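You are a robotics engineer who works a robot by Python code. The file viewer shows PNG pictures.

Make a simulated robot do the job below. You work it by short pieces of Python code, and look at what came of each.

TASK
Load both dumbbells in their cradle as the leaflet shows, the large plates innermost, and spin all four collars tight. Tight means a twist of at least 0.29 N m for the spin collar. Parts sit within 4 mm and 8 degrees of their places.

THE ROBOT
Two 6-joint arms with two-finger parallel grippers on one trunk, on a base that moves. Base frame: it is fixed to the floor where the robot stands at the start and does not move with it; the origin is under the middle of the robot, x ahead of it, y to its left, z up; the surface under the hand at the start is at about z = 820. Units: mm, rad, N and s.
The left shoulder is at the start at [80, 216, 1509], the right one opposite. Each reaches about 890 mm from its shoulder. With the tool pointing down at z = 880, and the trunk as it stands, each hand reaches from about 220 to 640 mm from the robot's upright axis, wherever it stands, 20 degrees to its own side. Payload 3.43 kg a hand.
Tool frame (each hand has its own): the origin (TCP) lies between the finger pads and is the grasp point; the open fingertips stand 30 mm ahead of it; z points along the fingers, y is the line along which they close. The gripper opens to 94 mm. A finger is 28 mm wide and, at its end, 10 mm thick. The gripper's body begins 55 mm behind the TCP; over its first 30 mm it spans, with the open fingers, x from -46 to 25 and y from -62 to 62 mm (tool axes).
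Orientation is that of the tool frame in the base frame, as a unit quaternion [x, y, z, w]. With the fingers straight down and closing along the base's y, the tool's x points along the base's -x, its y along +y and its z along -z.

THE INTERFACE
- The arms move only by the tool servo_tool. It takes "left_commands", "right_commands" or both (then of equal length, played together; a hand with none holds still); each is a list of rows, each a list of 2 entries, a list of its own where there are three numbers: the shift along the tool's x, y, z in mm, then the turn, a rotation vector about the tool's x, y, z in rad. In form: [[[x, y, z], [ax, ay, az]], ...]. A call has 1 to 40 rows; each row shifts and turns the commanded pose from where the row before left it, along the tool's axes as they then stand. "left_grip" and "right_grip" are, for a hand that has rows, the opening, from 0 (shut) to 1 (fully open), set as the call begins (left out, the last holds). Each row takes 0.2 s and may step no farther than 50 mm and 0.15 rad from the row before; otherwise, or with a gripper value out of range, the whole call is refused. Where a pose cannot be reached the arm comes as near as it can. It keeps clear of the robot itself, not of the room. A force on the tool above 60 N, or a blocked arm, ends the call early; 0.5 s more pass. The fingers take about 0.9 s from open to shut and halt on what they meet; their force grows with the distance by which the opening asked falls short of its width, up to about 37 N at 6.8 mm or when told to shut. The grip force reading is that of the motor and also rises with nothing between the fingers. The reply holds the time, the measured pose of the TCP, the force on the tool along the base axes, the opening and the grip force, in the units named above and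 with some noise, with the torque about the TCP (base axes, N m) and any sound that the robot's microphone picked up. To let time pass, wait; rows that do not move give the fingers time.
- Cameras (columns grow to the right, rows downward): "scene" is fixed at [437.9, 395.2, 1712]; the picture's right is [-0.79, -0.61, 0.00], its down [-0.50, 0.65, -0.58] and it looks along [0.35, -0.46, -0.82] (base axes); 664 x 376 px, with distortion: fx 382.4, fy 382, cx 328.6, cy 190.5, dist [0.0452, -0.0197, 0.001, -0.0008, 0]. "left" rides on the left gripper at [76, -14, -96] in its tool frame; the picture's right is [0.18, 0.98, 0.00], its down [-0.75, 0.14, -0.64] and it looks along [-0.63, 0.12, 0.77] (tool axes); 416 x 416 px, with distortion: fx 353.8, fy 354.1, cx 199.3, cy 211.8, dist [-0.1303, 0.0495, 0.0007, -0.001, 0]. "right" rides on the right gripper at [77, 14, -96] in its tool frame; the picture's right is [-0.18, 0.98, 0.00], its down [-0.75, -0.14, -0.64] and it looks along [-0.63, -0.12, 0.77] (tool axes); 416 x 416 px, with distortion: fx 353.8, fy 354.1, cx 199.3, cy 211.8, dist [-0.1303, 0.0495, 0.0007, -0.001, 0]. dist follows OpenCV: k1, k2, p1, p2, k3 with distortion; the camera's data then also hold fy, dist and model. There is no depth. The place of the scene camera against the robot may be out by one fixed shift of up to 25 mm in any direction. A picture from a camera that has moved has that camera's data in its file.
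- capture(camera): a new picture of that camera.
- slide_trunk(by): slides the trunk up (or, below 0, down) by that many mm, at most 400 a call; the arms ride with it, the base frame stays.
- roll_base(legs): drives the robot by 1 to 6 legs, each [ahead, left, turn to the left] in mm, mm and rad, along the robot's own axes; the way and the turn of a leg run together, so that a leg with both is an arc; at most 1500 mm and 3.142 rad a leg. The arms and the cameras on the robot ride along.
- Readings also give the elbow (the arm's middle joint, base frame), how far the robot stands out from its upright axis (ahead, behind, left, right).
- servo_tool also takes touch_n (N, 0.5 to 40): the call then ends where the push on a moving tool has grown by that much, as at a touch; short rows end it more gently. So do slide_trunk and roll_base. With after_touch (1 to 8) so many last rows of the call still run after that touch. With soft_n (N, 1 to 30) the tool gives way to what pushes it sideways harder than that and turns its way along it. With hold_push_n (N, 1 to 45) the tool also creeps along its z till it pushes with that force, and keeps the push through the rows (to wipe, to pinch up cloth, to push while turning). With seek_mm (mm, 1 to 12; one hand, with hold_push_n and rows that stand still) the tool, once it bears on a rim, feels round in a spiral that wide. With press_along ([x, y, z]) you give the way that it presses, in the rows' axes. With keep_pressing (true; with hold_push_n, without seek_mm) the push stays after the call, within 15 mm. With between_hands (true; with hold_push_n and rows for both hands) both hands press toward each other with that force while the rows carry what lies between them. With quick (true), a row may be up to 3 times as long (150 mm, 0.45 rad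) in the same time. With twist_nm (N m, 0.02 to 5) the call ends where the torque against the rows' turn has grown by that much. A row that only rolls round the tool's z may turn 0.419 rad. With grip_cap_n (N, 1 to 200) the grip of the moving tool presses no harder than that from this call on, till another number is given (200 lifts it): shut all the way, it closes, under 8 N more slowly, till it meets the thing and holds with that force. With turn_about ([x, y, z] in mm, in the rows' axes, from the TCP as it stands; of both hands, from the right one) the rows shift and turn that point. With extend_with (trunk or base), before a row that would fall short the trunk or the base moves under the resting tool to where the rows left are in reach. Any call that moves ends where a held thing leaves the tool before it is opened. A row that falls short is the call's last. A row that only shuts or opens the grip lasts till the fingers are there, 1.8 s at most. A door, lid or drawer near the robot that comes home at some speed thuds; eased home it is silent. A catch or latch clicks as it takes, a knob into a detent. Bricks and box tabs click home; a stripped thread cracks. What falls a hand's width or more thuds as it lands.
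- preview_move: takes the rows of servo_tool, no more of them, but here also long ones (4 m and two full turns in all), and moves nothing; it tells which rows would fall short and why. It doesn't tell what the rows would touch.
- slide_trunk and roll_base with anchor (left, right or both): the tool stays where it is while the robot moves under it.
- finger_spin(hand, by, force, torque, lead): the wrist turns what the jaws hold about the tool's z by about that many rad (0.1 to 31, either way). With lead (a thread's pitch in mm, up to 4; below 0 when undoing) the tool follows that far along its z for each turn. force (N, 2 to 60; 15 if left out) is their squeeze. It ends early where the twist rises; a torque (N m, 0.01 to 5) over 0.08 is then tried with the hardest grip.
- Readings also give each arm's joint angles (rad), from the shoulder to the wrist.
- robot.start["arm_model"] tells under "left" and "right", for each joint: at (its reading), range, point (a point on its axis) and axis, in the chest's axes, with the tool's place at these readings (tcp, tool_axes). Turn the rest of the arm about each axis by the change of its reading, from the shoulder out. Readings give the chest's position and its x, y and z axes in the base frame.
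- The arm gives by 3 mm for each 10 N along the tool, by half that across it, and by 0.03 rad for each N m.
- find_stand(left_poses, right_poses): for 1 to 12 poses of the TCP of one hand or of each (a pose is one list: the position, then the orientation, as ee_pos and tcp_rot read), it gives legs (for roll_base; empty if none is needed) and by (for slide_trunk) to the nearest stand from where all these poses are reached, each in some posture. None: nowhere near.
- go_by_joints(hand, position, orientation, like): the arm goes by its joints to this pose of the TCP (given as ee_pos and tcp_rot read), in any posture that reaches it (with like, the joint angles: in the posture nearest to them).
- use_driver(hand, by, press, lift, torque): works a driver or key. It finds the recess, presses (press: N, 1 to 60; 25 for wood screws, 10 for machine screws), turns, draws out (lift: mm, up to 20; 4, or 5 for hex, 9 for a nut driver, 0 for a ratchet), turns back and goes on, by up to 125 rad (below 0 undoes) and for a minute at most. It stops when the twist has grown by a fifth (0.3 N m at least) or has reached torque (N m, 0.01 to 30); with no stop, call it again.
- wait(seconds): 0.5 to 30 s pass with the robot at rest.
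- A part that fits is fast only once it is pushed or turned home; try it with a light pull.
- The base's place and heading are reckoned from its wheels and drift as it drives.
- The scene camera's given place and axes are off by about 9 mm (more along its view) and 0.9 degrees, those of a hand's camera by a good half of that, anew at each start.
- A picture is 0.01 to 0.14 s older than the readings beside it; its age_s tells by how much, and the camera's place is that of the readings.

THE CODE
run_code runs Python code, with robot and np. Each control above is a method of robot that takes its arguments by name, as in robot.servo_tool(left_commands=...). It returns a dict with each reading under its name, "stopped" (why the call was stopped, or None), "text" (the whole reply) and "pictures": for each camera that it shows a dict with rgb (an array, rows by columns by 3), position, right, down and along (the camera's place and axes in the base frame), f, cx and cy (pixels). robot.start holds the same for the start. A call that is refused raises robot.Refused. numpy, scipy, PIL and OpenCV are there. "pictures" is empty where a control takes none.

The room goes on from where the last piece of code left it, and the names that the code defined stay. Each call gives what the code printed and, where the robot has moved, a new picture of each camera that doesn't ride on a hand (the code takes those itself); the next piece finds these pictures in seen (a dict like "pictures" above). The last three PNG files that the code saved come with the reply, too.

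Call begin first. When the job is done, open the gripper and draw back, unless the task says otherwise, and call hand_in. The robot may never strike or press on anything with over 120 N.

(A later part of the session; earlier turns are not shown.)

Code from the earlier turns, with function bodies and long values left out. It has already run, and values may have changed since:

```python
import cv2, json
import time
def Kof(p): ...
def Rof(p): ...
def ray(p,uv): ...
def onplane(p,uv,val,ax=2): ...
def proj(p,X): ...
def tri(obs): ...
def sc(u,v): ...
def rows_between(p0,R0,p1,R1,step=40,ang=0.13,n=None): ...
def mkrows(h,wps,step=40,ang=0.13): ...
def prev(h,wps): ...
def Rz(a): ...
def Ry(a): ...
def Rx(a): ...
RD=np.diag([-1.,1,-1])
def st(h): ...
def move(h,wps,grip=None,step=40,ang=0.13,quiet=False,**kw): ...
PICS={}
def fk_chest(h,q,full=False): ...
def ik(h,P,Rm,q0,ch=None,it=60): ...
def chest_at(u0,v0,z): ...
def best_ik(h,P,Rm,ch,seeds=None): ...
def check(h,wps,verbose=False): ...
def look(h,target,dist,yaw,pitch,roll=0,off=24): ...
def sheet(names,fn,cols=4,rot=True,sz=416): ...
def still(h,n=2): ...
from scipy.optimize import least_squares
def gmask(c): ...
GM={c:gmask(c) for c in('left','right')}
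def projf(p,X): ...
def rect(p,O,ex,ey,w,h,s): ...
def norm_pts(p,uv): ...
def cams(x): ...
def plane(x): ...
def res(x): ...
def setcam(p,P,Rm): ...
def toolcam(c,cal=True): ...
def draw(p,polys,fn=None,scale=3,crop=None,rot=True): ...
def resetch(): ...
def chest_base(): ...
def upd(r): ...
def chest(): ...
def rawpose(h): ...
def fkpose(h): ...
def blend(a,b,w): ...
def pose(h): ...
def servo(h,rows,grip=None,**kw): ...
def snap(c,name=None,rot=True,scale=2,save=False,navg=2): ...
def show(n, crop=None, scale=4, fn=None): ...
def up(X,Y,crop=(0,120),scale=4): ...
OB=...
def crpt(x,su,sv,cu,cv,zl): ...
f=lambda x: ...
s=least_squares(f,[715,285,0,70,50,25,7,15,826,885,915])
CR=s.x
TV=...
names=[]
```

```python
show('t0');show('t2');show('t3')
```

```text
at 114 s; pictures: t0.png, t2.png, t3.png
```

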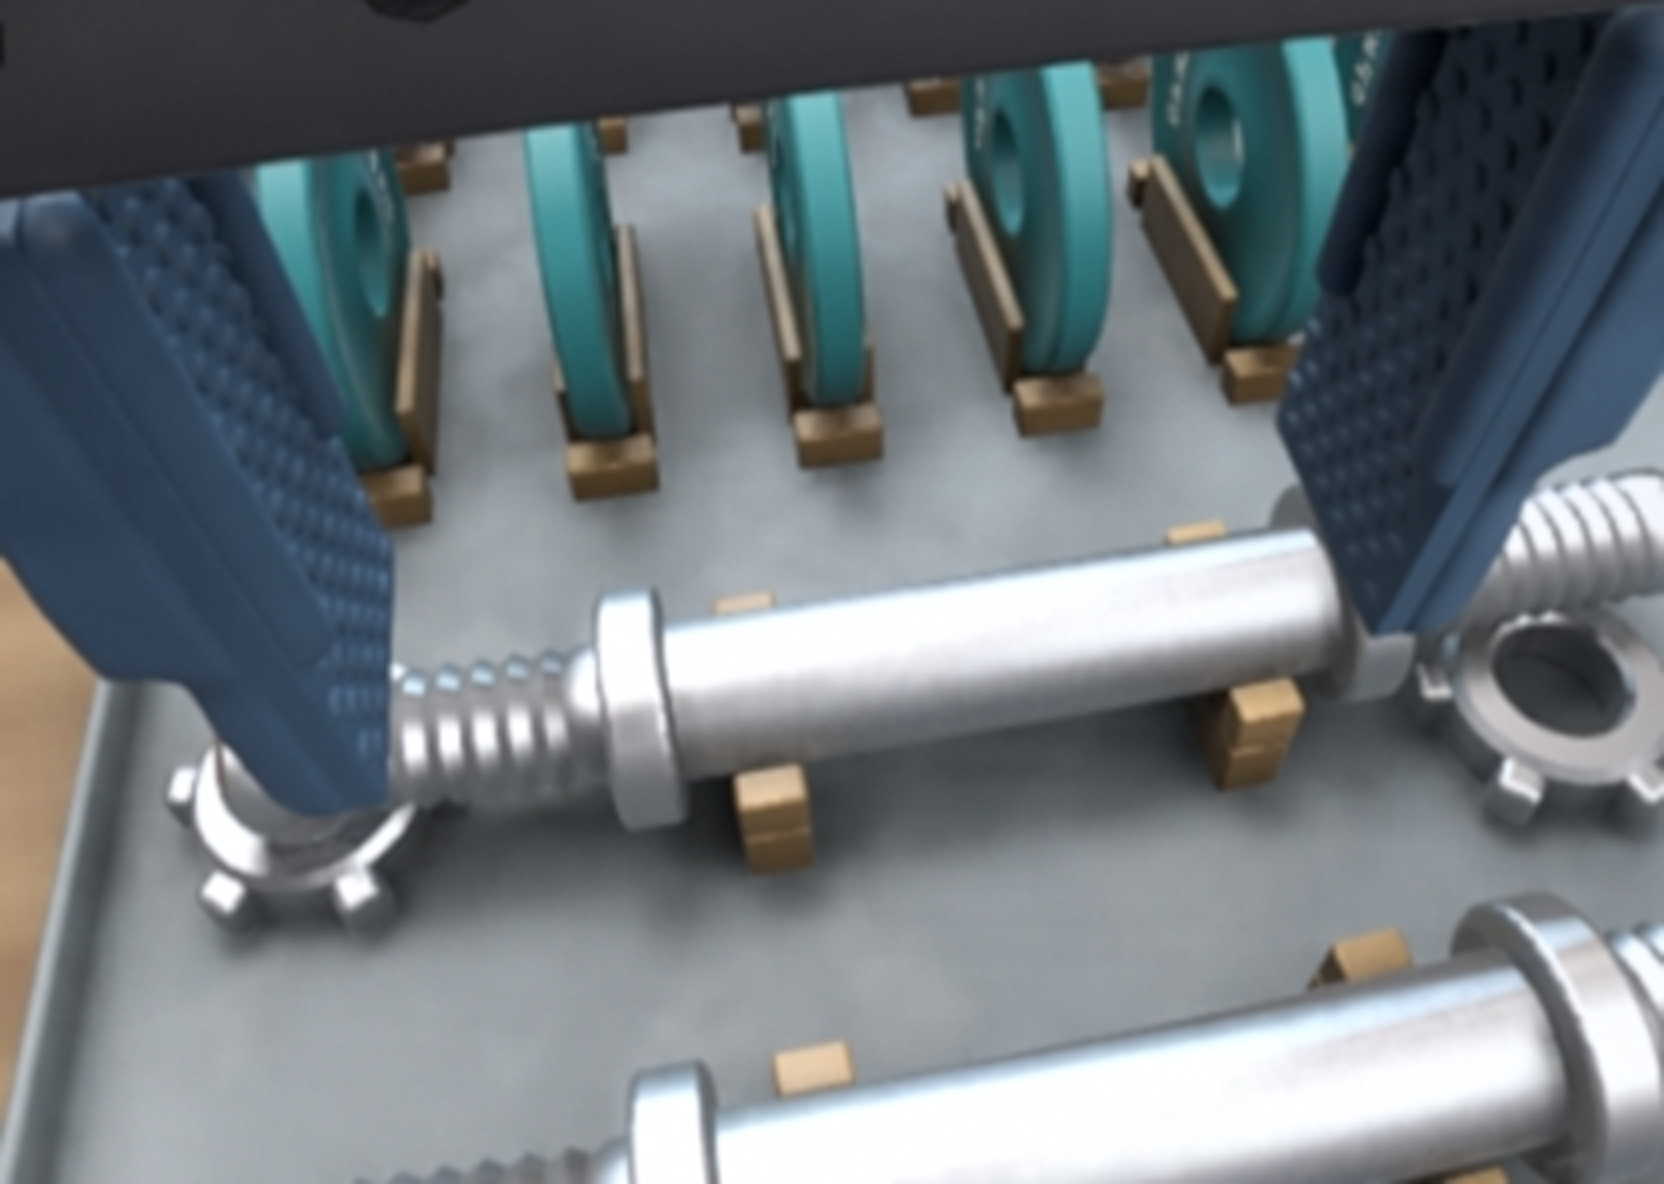

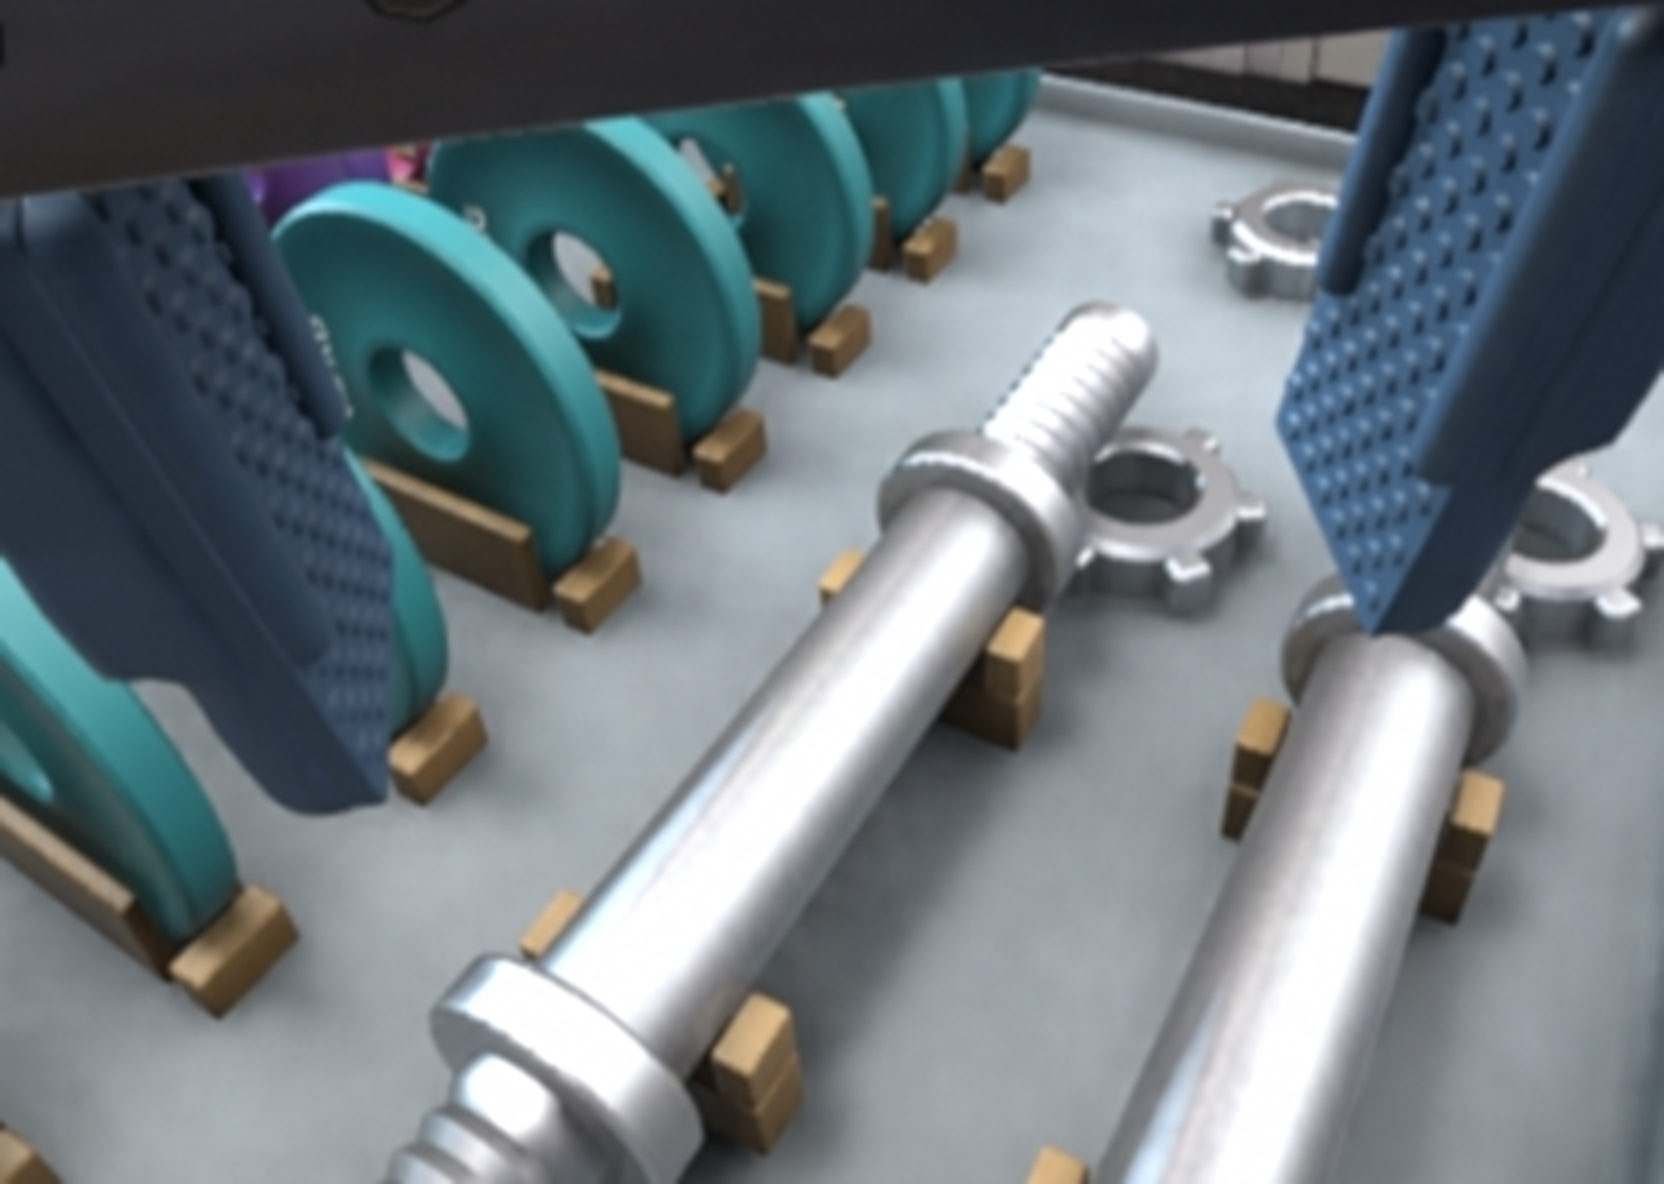

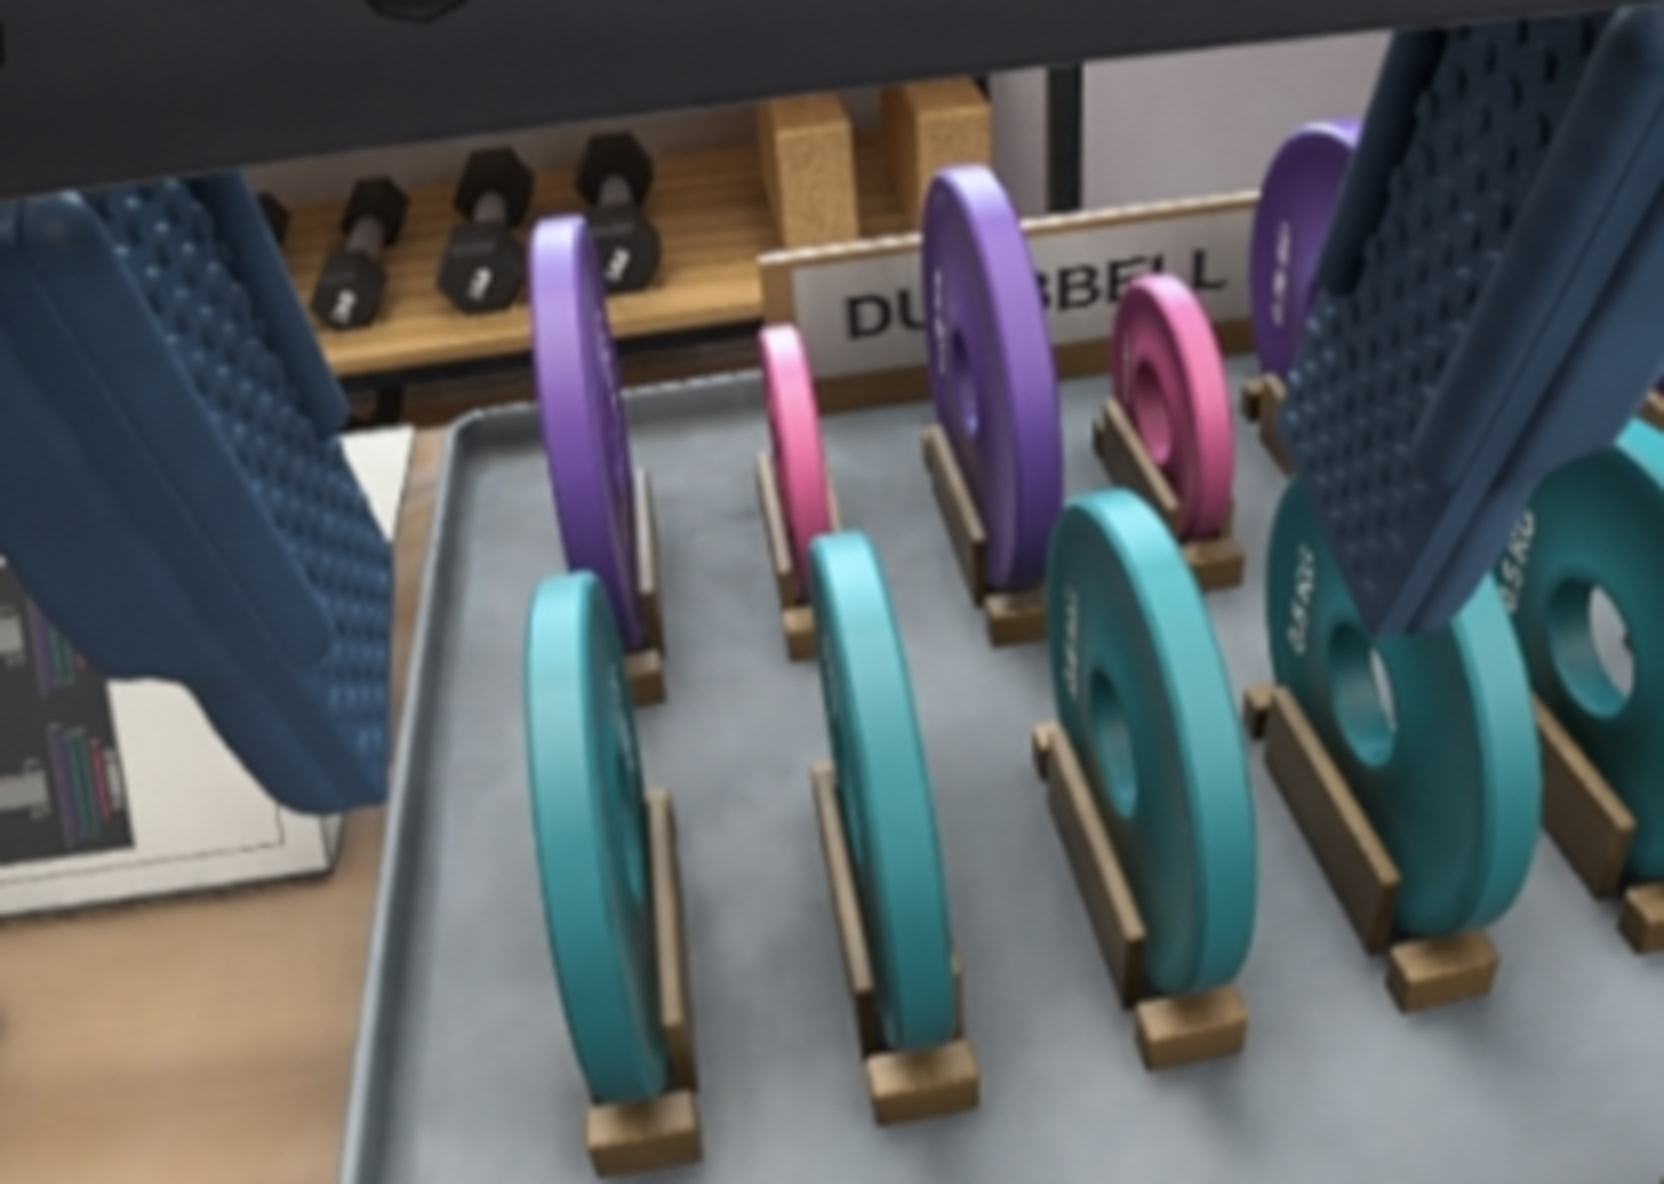

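```python
def axdir(yaw,tilt): return Rz(yaw)@Rx(tilt)@np.array([0,1.,0])
def r_cyl(p,uv,c,a,r):
    d=ray(p,uv)[0];n=np.cross(d,a);n/=np.linalg.norm(n);return abs((c-p['position'])@n)-r
TH=np.linspace(0,2*np.pi,721)
def circ(c,a,r,th=TH):
    e1=np.cross(a,[0,0,1.]) if abs(a[2])<0.9 else np.cross(a,[0,1.,0]);e1/=np.linalg.norm(e1);e2=np.cross(e1,a)
    return c+r*(np.cos(th)[:,None]*e1+np.sin(th)[:,None]*e2)
def r_circ(p,uv,c,a,r):
    d=ray(p,uv)[0];Q=circ(c,a,r)-p['position'];Q=Q-np.outer(Q@d,d);i=np.argmin((Q[:-1]**2).sum(1));t=Q[i+1]-Q[i-1 if i else -2];n=np.cross(t,d);n/=np.linalg.norm(n);return Q[i]@n
OBb=[(0,'t0','h',800,610),(0,'t0','h',1100,563),(0,'t0','h',850,757),(0,'t0','h',1150,693),(0,'t0','Lo',597,650),(0,'t0','Lo',603,740),(0,'t0','Li',660,630),(0,'t0','Li',680,750),(0,'t0','f',625,589),(0,'t0','f',655,826),
(0,'t1','h',900,543),(0,'t1','h',1300,757),(0,'t1','h',1150,853),(0,'t1','Lo',702,590),(0,'t1','Lo',720,530),(0,'t1','Li',745,590),(0,'t1','Li',790,505),(0,'t1','Li',875,505),(0,'t1','Ri',1340,1010),(0,'t1','Ri',1385,895),(0,'t1','Ro',1430,975),(0,'t1','Ro',1480,865),(0,'t1','Lt',525,440),(0,'t1','Lt',550,388),
(0,'t2','h',700,780),(0,'t2','h',830,607),(0,'t2','h',800,895),(0,'t2','h',930,722),(0,'t2','Rt',1100,302),(0,'t2','Rt',1145,322),(0,'t2','Ri',880,495),(0,'t2','Ri',960,467),(0,'t2','Ri',1055,560),(0,'t2','Lo',440,1015),(0,'t2','Lo',560,1030),(0,'t2','Li',560,975),(0,'t2','Li',690,1100),(0,'t2','t',1010,392),(0,'t2','t',1125,415),(0,'t0','t',450,665),(0,'t0','t',520,655),
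(1,'t0','h',900,1078),(1,'t0','h',1250,1003),(1,'t0','Lo',629,1130),(1,'t0','Li',717,1130),(1,'t0','f',670,1063),(1,'t1','h',700,940),(1,'t1','h',950,1145),(1,'t1','h',560,1090),(1,'t1','Li',365,875),(1,'t1','Li',430,780),(1,'t1','Li',560,795),(1,'t2','h',1215,900),(1,'t2','h',1130,1110),(1,'t2','h',1395,980),(1,'t2','h',1340,1160),(1,'t2','Ri',1284,660),(1,'t2','Ri',1510,700),(1,'t0','Ri',1560,955),(1,'t0','Ri',1605,1080)]
def fb(x):
    rh,rf,rt,si,so,stp=x[8:];out=[]
    for b,n,k,X,Y in OBb:
        c=x[4*b:4*b+3];a=axdir(x[4*b+3],0);p=PICS[n];uv=up(X,Y)
        if k in'hft': out.append(r_cyl(p,uv,c,a,dict(h=rh,f=rf,t=rt)[k]))
        else: out.append(r_circ(p,uv,c+a*(1 if k[0]=='L' else -1)*dict(i=si,o=so,t=stp)[k[1]],a,rf if k[1]!='t' else rt-1))
    return np.array(out)
s=least_squares(fb,[715,-100,860,0,635,-100,860,0,14,21,12.5,62,72,135],loss='soft_l1',f_scale=0.5);BF=s.x;print(BF);print(s.fun)
print('teal0',tri([(PICS['t7'],up(1123,826)),(PICS['cl6'],up(1322,283))]))
print('teal2',tri([(PICS['t3'],up(1115,745)),(PICS['t0'],up(790,200))]))
print('teal4',tri([(PICS['t3'],up(1592,648)),(PICS['t0'],up(1218,147)),(PICS['t2'],up(575,283))]))
print('teal3',tri([(PICS['t3'],up(1362,695)),(PICS['t0'],up(1006,170)),(PICS['t2'],up(418,405))]))
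print('purp1',tri([(PICS['t7'],up(813,527)),(PICS['t3'],up(962,385))]))
```

```text
[ 707.67 -115.64  854.      0.28  622.41 -116.3   855.79    0.5    13.12   20.56   11.94   60.66   70.17  138.07]
[-0.91 -1.32  1.91  0.09 -0.02  0.71 -0.42  0.08  0.18  0.71  0.38 -0.39 -0.45 -0.02  0.14 -0.52  0.16 -0.1  -0.09  0.28  0.    0.44 -1.46 -0.   -0.45  0.61
 -1.65  0.12 -0.33 -0.34  0.13  0.31  0.92 -0.17 -4.18 -1.01  0.07  0.12 -0.15 -0.01 -0.07 -0.28 -0.29  0.61 -0.62  0.09  0.22 -1.06  1.9  -0.62  0.11  0.01
  1.57  0.93  0.18  0.16  0.08  1.4  -0.74 -0.45]
teal0 (array([822.75,  11.55, 872.15]), [array([-0.7, -0. ]), array([0.4, 0.1])])
teal2 (array([827.28, -94.69, 866.48]), [array([-0.1,  0.2]), array([ 0.1, -0.1])])
teal4 (array([ 823.91, -198.28,  870.28]), [array([-0.4, -0. ]), array([0.1, 0.6]), array([-0.1, -0.6])])
teal3 (array([ 824.87, -145.92,  869.73]), [array([0.1, 0.1]), array([0. , 0.2]), array([-0.3, -0.2])])
purp1 (array([947.25, -91.41, 879.66]), [array([-0.2, -0.4]), array([0. , 0.5])])
at 114 s; pictures: none, as the robot has not moved
```

```python
from scipy.ndimage import map_coordinates, gaussian_filter1d
from scipy.spatial import ConvexHull
def sample(im,uv): return np.stack([map_coordinates(im[...,k].astype(np.float32),[uv[...,1],uv[...,0]],order=1,mode='nearest') for k in range(3)],-1)
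def colclass(rgb):
    hsv=cv2.cvtColor(np.clip(rgb,0,255).astype(np.uint8).reshape(-1,1,3),cv2.COLOR_RGB2HSV).reshape(-1,3).astype(int);h,s,v=hsv.T
    c=np.zeros(len(h),int);c[(h>=76)&(h<=97)&(s>60)&(v>30)]=1;c[(h>=124)&(h<=146)&(s>50)&(v>30)]=2;c[(h>=152)&(h<=176)&(s>50)&(v>50)]=3
    return c
def findedge(p,uv,nrm,w=4,minc=6):
    ts=np.arange(-w-2,w+2.01,0.25);S=sample(p['rgb'],uv[:,None,:]+ts[None,:,None]*nrm[:,None,:])
    G=np.linalg.norm(gaussian_filter1d(S,2.5,axis=1,order=1),axis=2)*4;G0=G.copy();G=G*np.exp(-0.5*(ts/(1.2*w))**2);G[:,np.abs(ts)>w]=0
    i=G.argmax(1);k=np.arange(len(uv));a,b,c=G0[k,i-1],G0[k,i],G0[k,i+1];den=a-2*b+c
    t=ts[i]+0.25*np.clip(0.5*(a-c)/np.where(den<-1e-6,den,-1e9),-2,2)
    ok=(b>minc)&(np.abs(ts[i])<w-0.2)
    e=uv+t[:,None]*nrm
    return e,ok,sample(p['rgb'],e-2.5*nrm),sample(p['rgb'],e+2.5*nrm)
def inimg(p,uv,mask=None):
    ok=(uv[:,0]>4)&(uv[:,0]<p['rgb'].shape[1]-5)&(uv[:,1]>4)&(uv[:,1]<p['rgb'].shape[0]-5)
    m=p.get('mask',GM.get(p['cam']))
    if m is not None:
        ii=np.clip(np.round(uv).astype(int),0,415);ok&=m[ii[:,1],ii[:,0]]>0
    return ok
TH2=np.linspace(0,2*np.pi,72,endpoint=False)
def plate_pts(c,a,Rr,t,ch=1.2):
    return np.vstack([circ(c+a*s*(t/2-k*ch),a,Rr-(1-k)*ch,TH2) for s in(-1,1) for k in(0,1)])
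def hull_sil(p,P):
    uv=projf(p,P)
    if np.abs(uv).max()>5000: return None
    h=ConvexHull(uv).vertices;t=uv[np.roll(h,-1)]-uv[np.roll(h,1)];n=np.c_[t[:,1],-t[:,0]];n/=np.linalg.norm(n,axis=1,keepdims=True)
    return h,uv[h],n
def occluded(p,X,others):
    # others: list of (c,a,R,t) discs; True where ray cam->X passes one of them first
    o=p['position'];d=X-o;oc=np.zeros(len(X),bool)
    for c,a,Rr,t in others:
        for s in(-0.5,0.5):
            lam=((c+a*s*t-o)@a)/(d@a);Q=o+d*lam[:,None]-(c+a*s*t)
            oc|=(lam>0)&(lam<0.98)&(np.linalg.norm(Q,axis=1)<Rr+2)
    return oc
DIM={1:[46,12.],2:[56,13.],3:[34,11.]}   # radius, thickness
PL=[dict(k=1,c=np.array([824,6-52.*i,870.]),yaw=0,tilt=0) for i in range(8)]+[dict(k=2+i%2,c=np.array([947,6-52.*i,[880,858][i%2]]),yaw=0,tilt=0) for i in range(8)]
def disc(q): return (q['c'],axdir(q['yaw'],q['tilt']),*DIM[q['k']])
def fitplates(PL,views,ws=(7,5,3,2),fitdim=True,zmin=848,extra=[],sig=(5,5,5,1,1.5)):
    ks=sorted(set(q['k'] for q in PL));xp=np.concatenate([np.r_[q['c'],q['yaw'],q['tilt']] for q in PL])
    for w in ws:
        obs=[]
        for j,q in enumerate(PL):
            P=plate_pts(*disc(q))
            for p in views:
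                hs=hull_sil(p,P)
                if hs is None: continue
                h,uv,n=hs;ok=inimg(p,uv)&(P[h,2]>zmin)&~occluded(p,P[h],[disc(o) for o in PL if o is not q]+extra)
                if ok.sum()<3: continue
                e,ok2,ci,co=findedge(p,uv[ok],n[ok],w);ok2&=(colclass(ci)==q['k'])&(colclass(co)!=q['k'])
                if ok2.sum()>2: obs.append((j,p,h[ok][ok2],e[ok2],n[ok][ok2]))
        def setx(x):
            for j,q in enumerate(PL): q['c']=x[5*j:5*j+3].copy();q['yaw'],q['tilt']=x[5*j+3:5*j+5]
            if fitdim:
                for i,k in enumerate(ks): DIM[k]=list(x[5*len(PL)+2*i:5*len(PL)+2*i+2])
        def f(x):
            setx(x);Ps=[plate_pts(*disc(q)) for q in PL]
            return np.concatenate([((projf(p,Ps[j][h])-e)*n).sum(1) for j,p,h,e,n in obs]+[(x[:5*len(PL)]-xp)/np.tile(sig,len(PL))])
        x0=np.concatenate([np.r_[q['c'],q['yaw'],q['tilt']] for q in PL]+([DIM[k] for k in ks] if fitdim else []))
        s=least_squares(f,x0,loss='cauchy',f_scale=max(0.5,w/5),max_nfev=8);setx(s.x)
    return [sum(len(o[2]) for o in obs if o[0]==j) for j in range(len(PL))],np.median(np.abs(s.fun))
t=time.time();VW=[PICS['t%d'%i] for i in range(9)]+[PICS['cl6'],PICS['cl10']]
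print(fitplates(PL,VW),time.time()-t,DIM)
for q in PL: print(q['k'],q['c'],round(q['yaw'],2),round(q['tilt'],2))
def platepol(q,col=(255,255,0)):
    c,a,Rr,t=disc(q);return [(circ(c+a*s*t/2,a,Rr),col) for s in(-1,1)]
pol=sum([platepol(q) for q in PL],[])
draw(PICS['t4'],pol,'a.png',4,(0,0,416,296));draw(PICS['t7'],pol,'b.png',4,(0,0,416,296));
```

```text
([139, 135, 161, 134, 97, 97, 102, 75, 166, 81, 119, 138, 139, 69, 164, 104], np.float64(0.29344112338453426)) 15.2679603099823 {1: [np.float64(47.87425415108017), np.float64(10.159947655809026)], 2: [np.float64(55.77788499733233), np.float64(11.277066226970158)], 3: [np.float64(37.317790021732684), np.float64(8.87696344283771)]}
1 [823.31   6.48 872.23] -0.41 0.8
1 [822.98 -45.62 871.37] 0.03 -0.05
1 [823.01 -97.68 872.17] -0.22 0.49
1 [ 822.89 -149.55  872.61] -0.03 -0.27
1 [ 822.66 -201.43  872.59] -0.6 0.58
1 [ 823.08 -254.04  872.12] 0.12 -0.91
1 [ 822.03 -305.07  873.48] -0.26 0.18
1 [ 822.92 -357.43  872.35] -0.51 0.64
2 [948.12   6.11 880.08] -0.17 0.27
3 [948.42 -45.72 861.39] 0.1 -0.26
2 [947.14 -97.47 878.91] -0.13 0.18
3 [ 948.19 -149.92  861.  ] -0.0 -0.08
2 [ 947.47 -201.6   880.29] 0.25 0.7
3 [ 947.7  -253.6   860.91] -0.18 -0.34
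2 [ 947.58 -305.71  880.06] -0.15 -0.19
3 [ 947.63 -357.75  861.33] -0.21 -0.12
at 114 s; pictures: a.png, b.png
```

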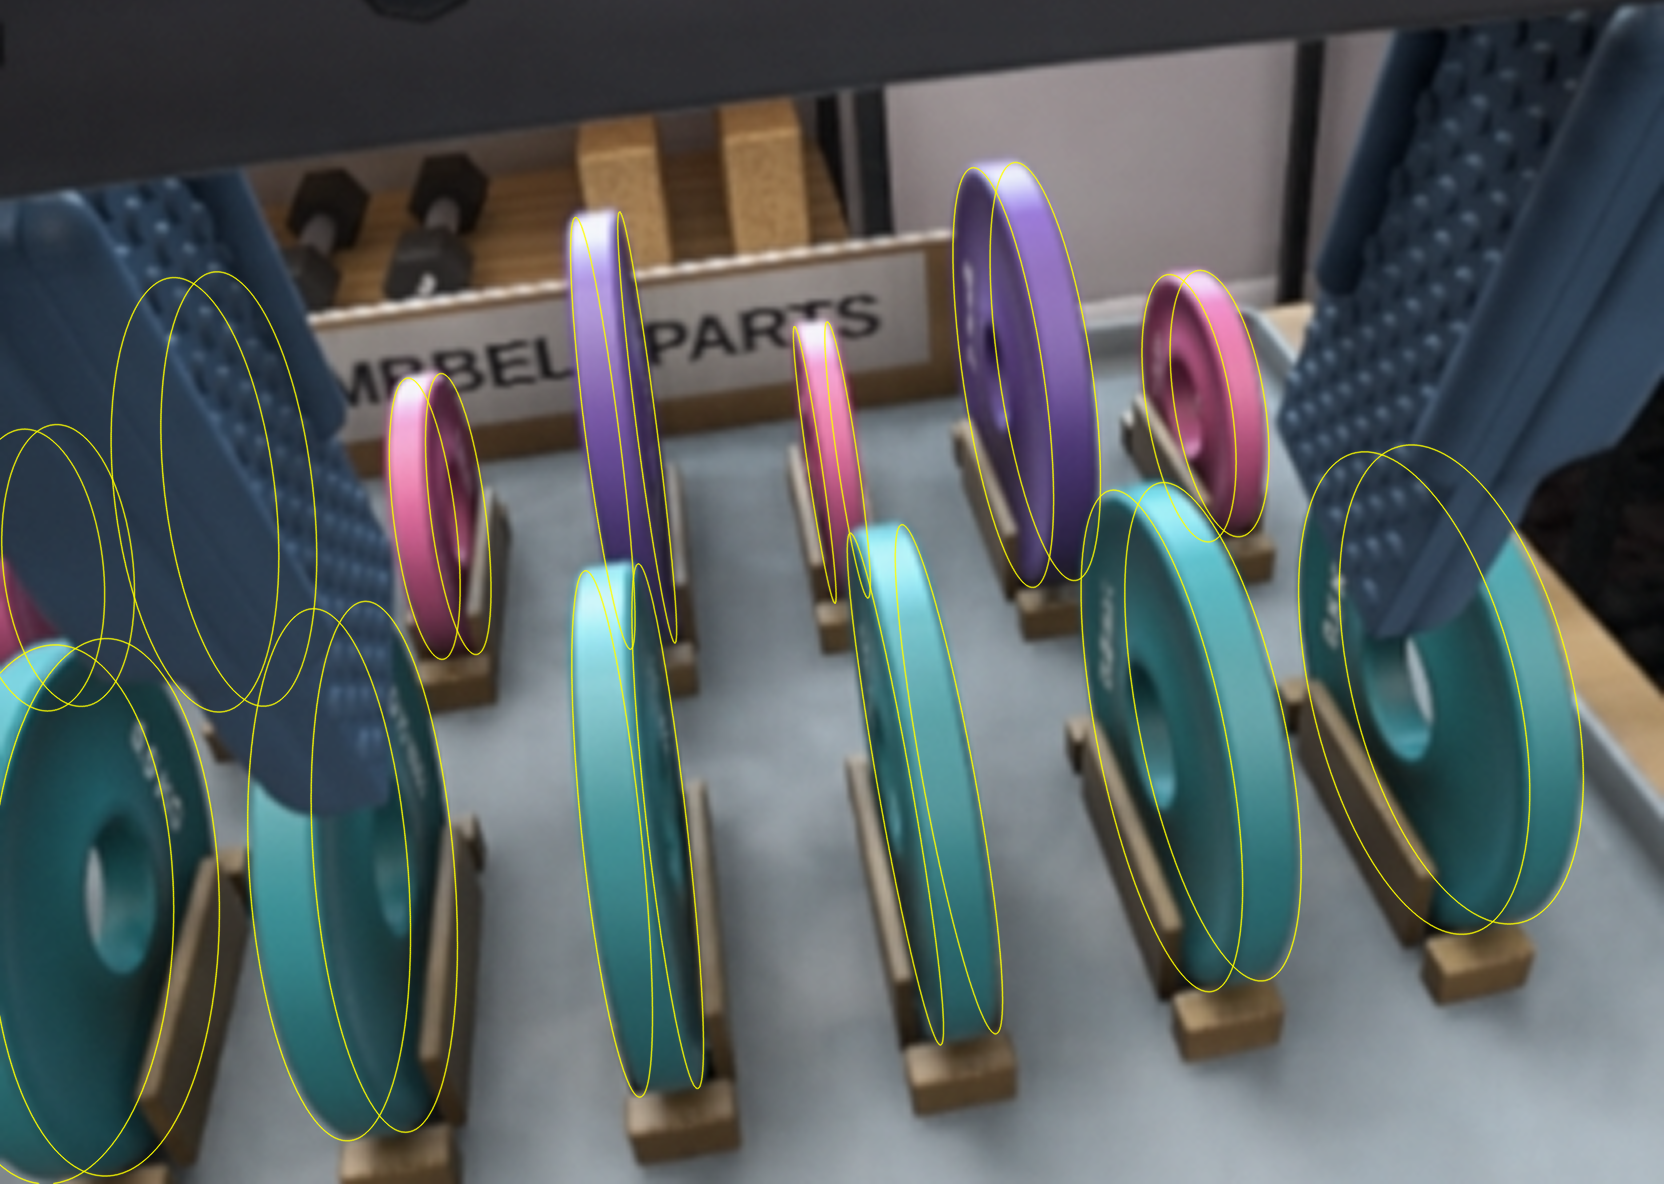

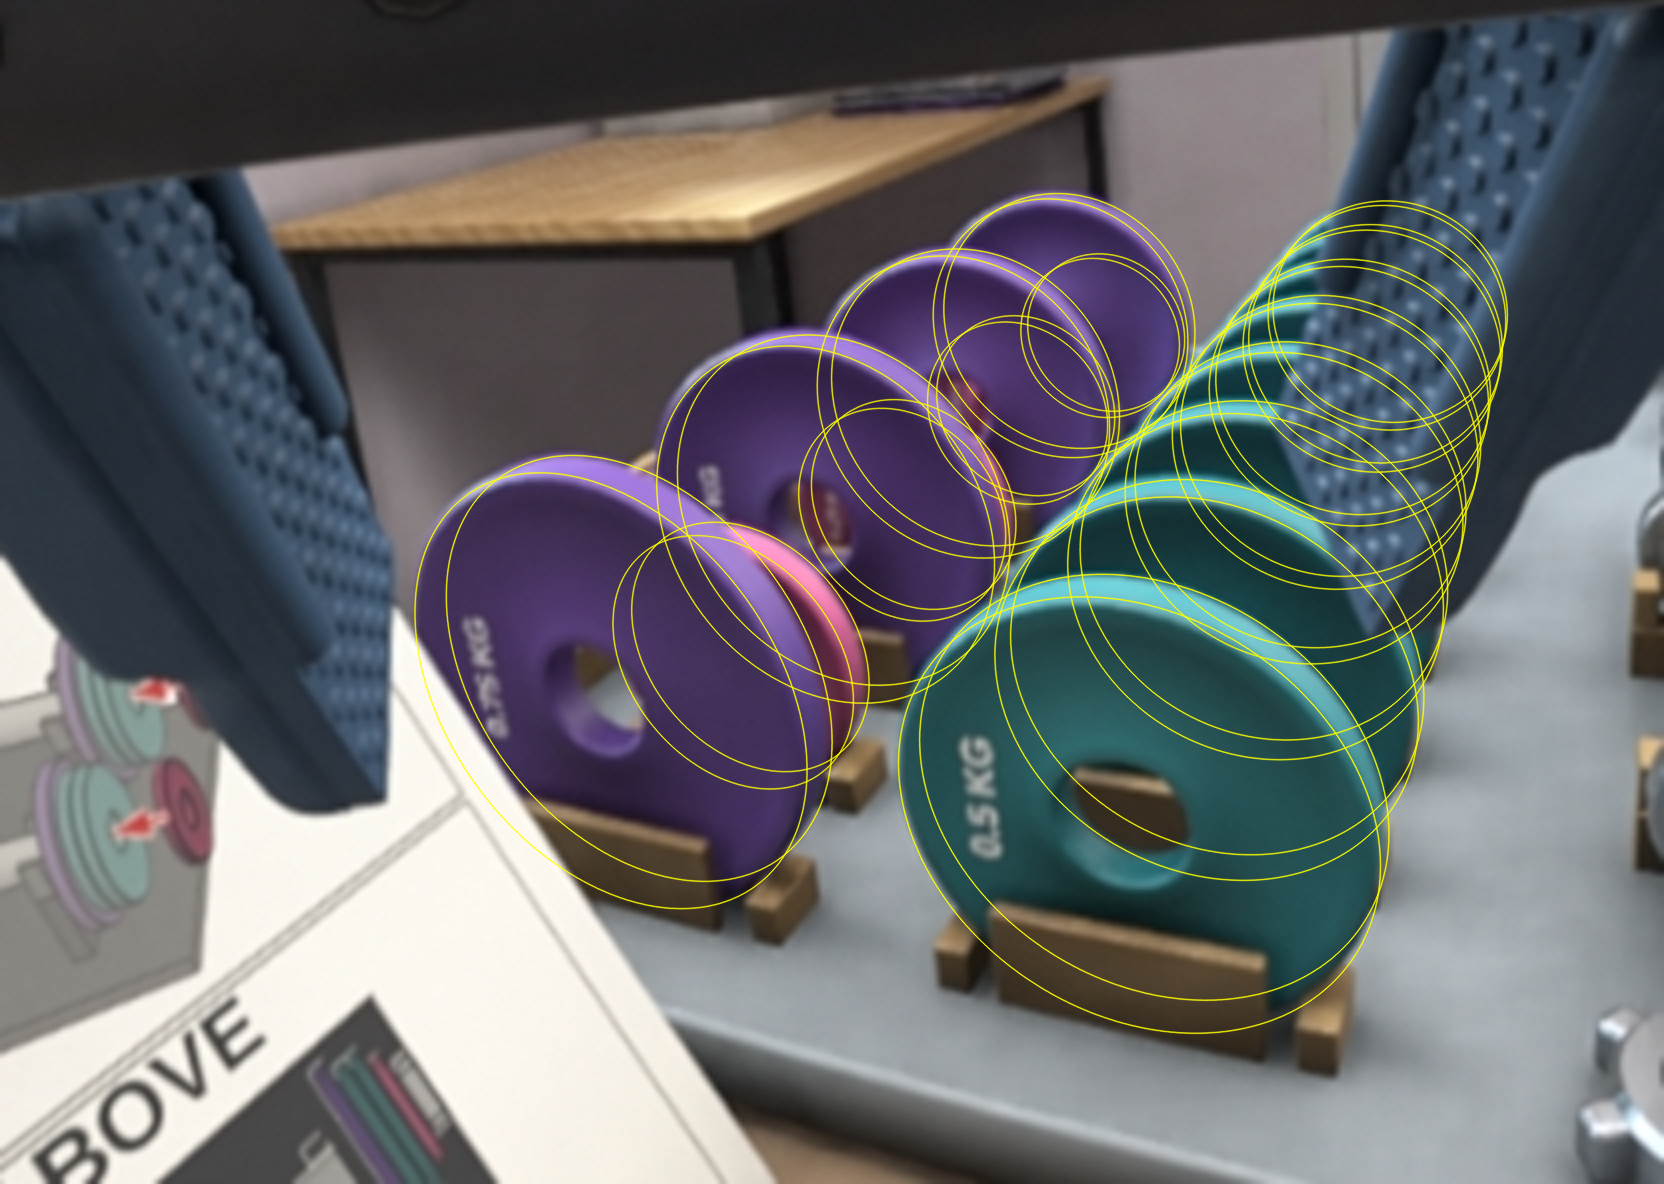

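```python
def cyl_sil(p,c,a,r,ss):
    out=[];o=p['position']-c;o=o-(o@a)*a;D=np.linalg.norm(o);e=o/D;f=np.cross(a,e);ca=r/D;sa=np.sqrt(1-ca*ca)
    for sg in(-1,1): out.append(c+np.outer(ss,a)+r*(ca*e+sg*sa*f))
    return out
def circ_vis(p,c,a,r,full,n=24):
    o=p['position']-c;o=o-(o@a)*a;D=np.linalg.norm(o);e=o/D;f=np.cross(a,e);al=np.arccos(min(1,r/D))
    th=np.linspace(-full*al,full*al,n);return c+r*(np.outer(np.cos(th),e)+np.outer(np.sin(th),f))
def bar_curves(p,c,a,D,parts='hft'):
    rh,rf,rt,si,so,stp=D;cs=[]
    if 'h' in parts: cs+=cyl_sil(p,c,a,rh,np.linspace(-38,38,20))
    for sg in(-1,1):
        if 'f' in parts:
            cs+=cyl_sil(p,c,a,rf,sg*np.linspace(si+2.5,so-2.5,4))
            sc_=(p['position']-c)@a*sg
            cs.append(circ_vis(p,c+a*sg*si,a,rf-0.3,1.0,14));cs.append(circ_vis(p,c+a*sg*so,a,rf-0.3,1.0,14))
        if 't' in parts:
            cs+=cyl_sil(p,c,a,rt,sg*np.linspace(stp-9,stp-4,4))
            cs.append(circ_vis(p,c+a*sg*stp,a,rt-1.5,0.8,10))
    return cs
def fitcurves(views,fn,x0,sig,ws=(5,3,2),minc=6,maskfn=None):
    x=np.array(x0,float);xp=x.copy()
    for w in ws:
        obs=[]
        for p in views:
            cs=fn(x,p);uvs=[projf(p,c) for c in cs];t=np.vstack([np.gradient(u,axis=0) for u in uvs]);uv=np.vstack(uvs)
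            n=np.c_[t[:,1],-t[:,0]];n/=np.linalg.norm(n,axis=1,keepdims=True)+1e-9
            ok=inimg(p,uv)
            if maskfn: ok&=maskfn(p,np.vstack(cs))
            if not ok.any(): continue
            e,ok2,_,_=findedge(p,uv[ok],n[ok],w,minc);obs.append((p,np.where(ok)[0][ok2],e[ok2],n[ok][ok2]))
        f=lambda x:np.concatenate([((projf(p,np.vstack(fn(x,p))[i])-e)*n).sum(1) for p,i,e,n in obs]+[(x-xp)/np.array(sig)])
        s=least_squares(f,x,loss='cauchy',f_scale=max(0.5,w/5),max_nfev=10);x=s.x
    return x,(sum(len(o[1]) for o in obs),round(float(np.median(np.abs(s.fun))),2))
fn=lambda x,p:bar_curves(p,x[0:3],axdir(x[3],0),x[8:])+bar_curves(p,x[4:7],axdir(x[7],0),x[8:])
move('right',[((760,-280,1030),Ry(-15)@RD)],quiet=True)
for i,(t,d,y,pi,ro) in enumerate([((660,-200,850),250,0,2,0),((640,-115,850),250,0,0,0),((660,-30,850),250,0,2,0)]):
    P,Rm=look('right',t,d,y,pi,ro);m=check('right',[(P,Rm)]);print(P,m)
    if m>0.01: move('right',[(P,Rm)],quiet=True);upd(robot.wait(seconds=0.5));snap('right','b%d'%i)
BV=[PICS[n] for n in('t0','t1','t2','b0','b1','b2') if n in PICS]
BF,info=fitcurves(BV,fn,BF,[5]*14);print(BF,info)
for n in('b0','b2','t1'):
    if n in PICS: draw(PICS[n],[(c,(255,0,0)) for c in fn(BF,PICS[n])],n+'.png',4,(0,0,416,296))
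```

```text
[ 630.49 -184.21  979.81] 0.07073101517728664
[615.04 -99.21 980.76] 0.031217249690511206
[630.49 -14.21 979.81] 0.05016317108590318
[ 706.7  -115.86  854.67    0.2   621.73 -115.84  854.7     0.22   12.7    19.88   11.9    60.8    70.2   136.51] (1041, 0.58)
at 122 s; pictures: scene, b0.png, b2.png, t1.png
```

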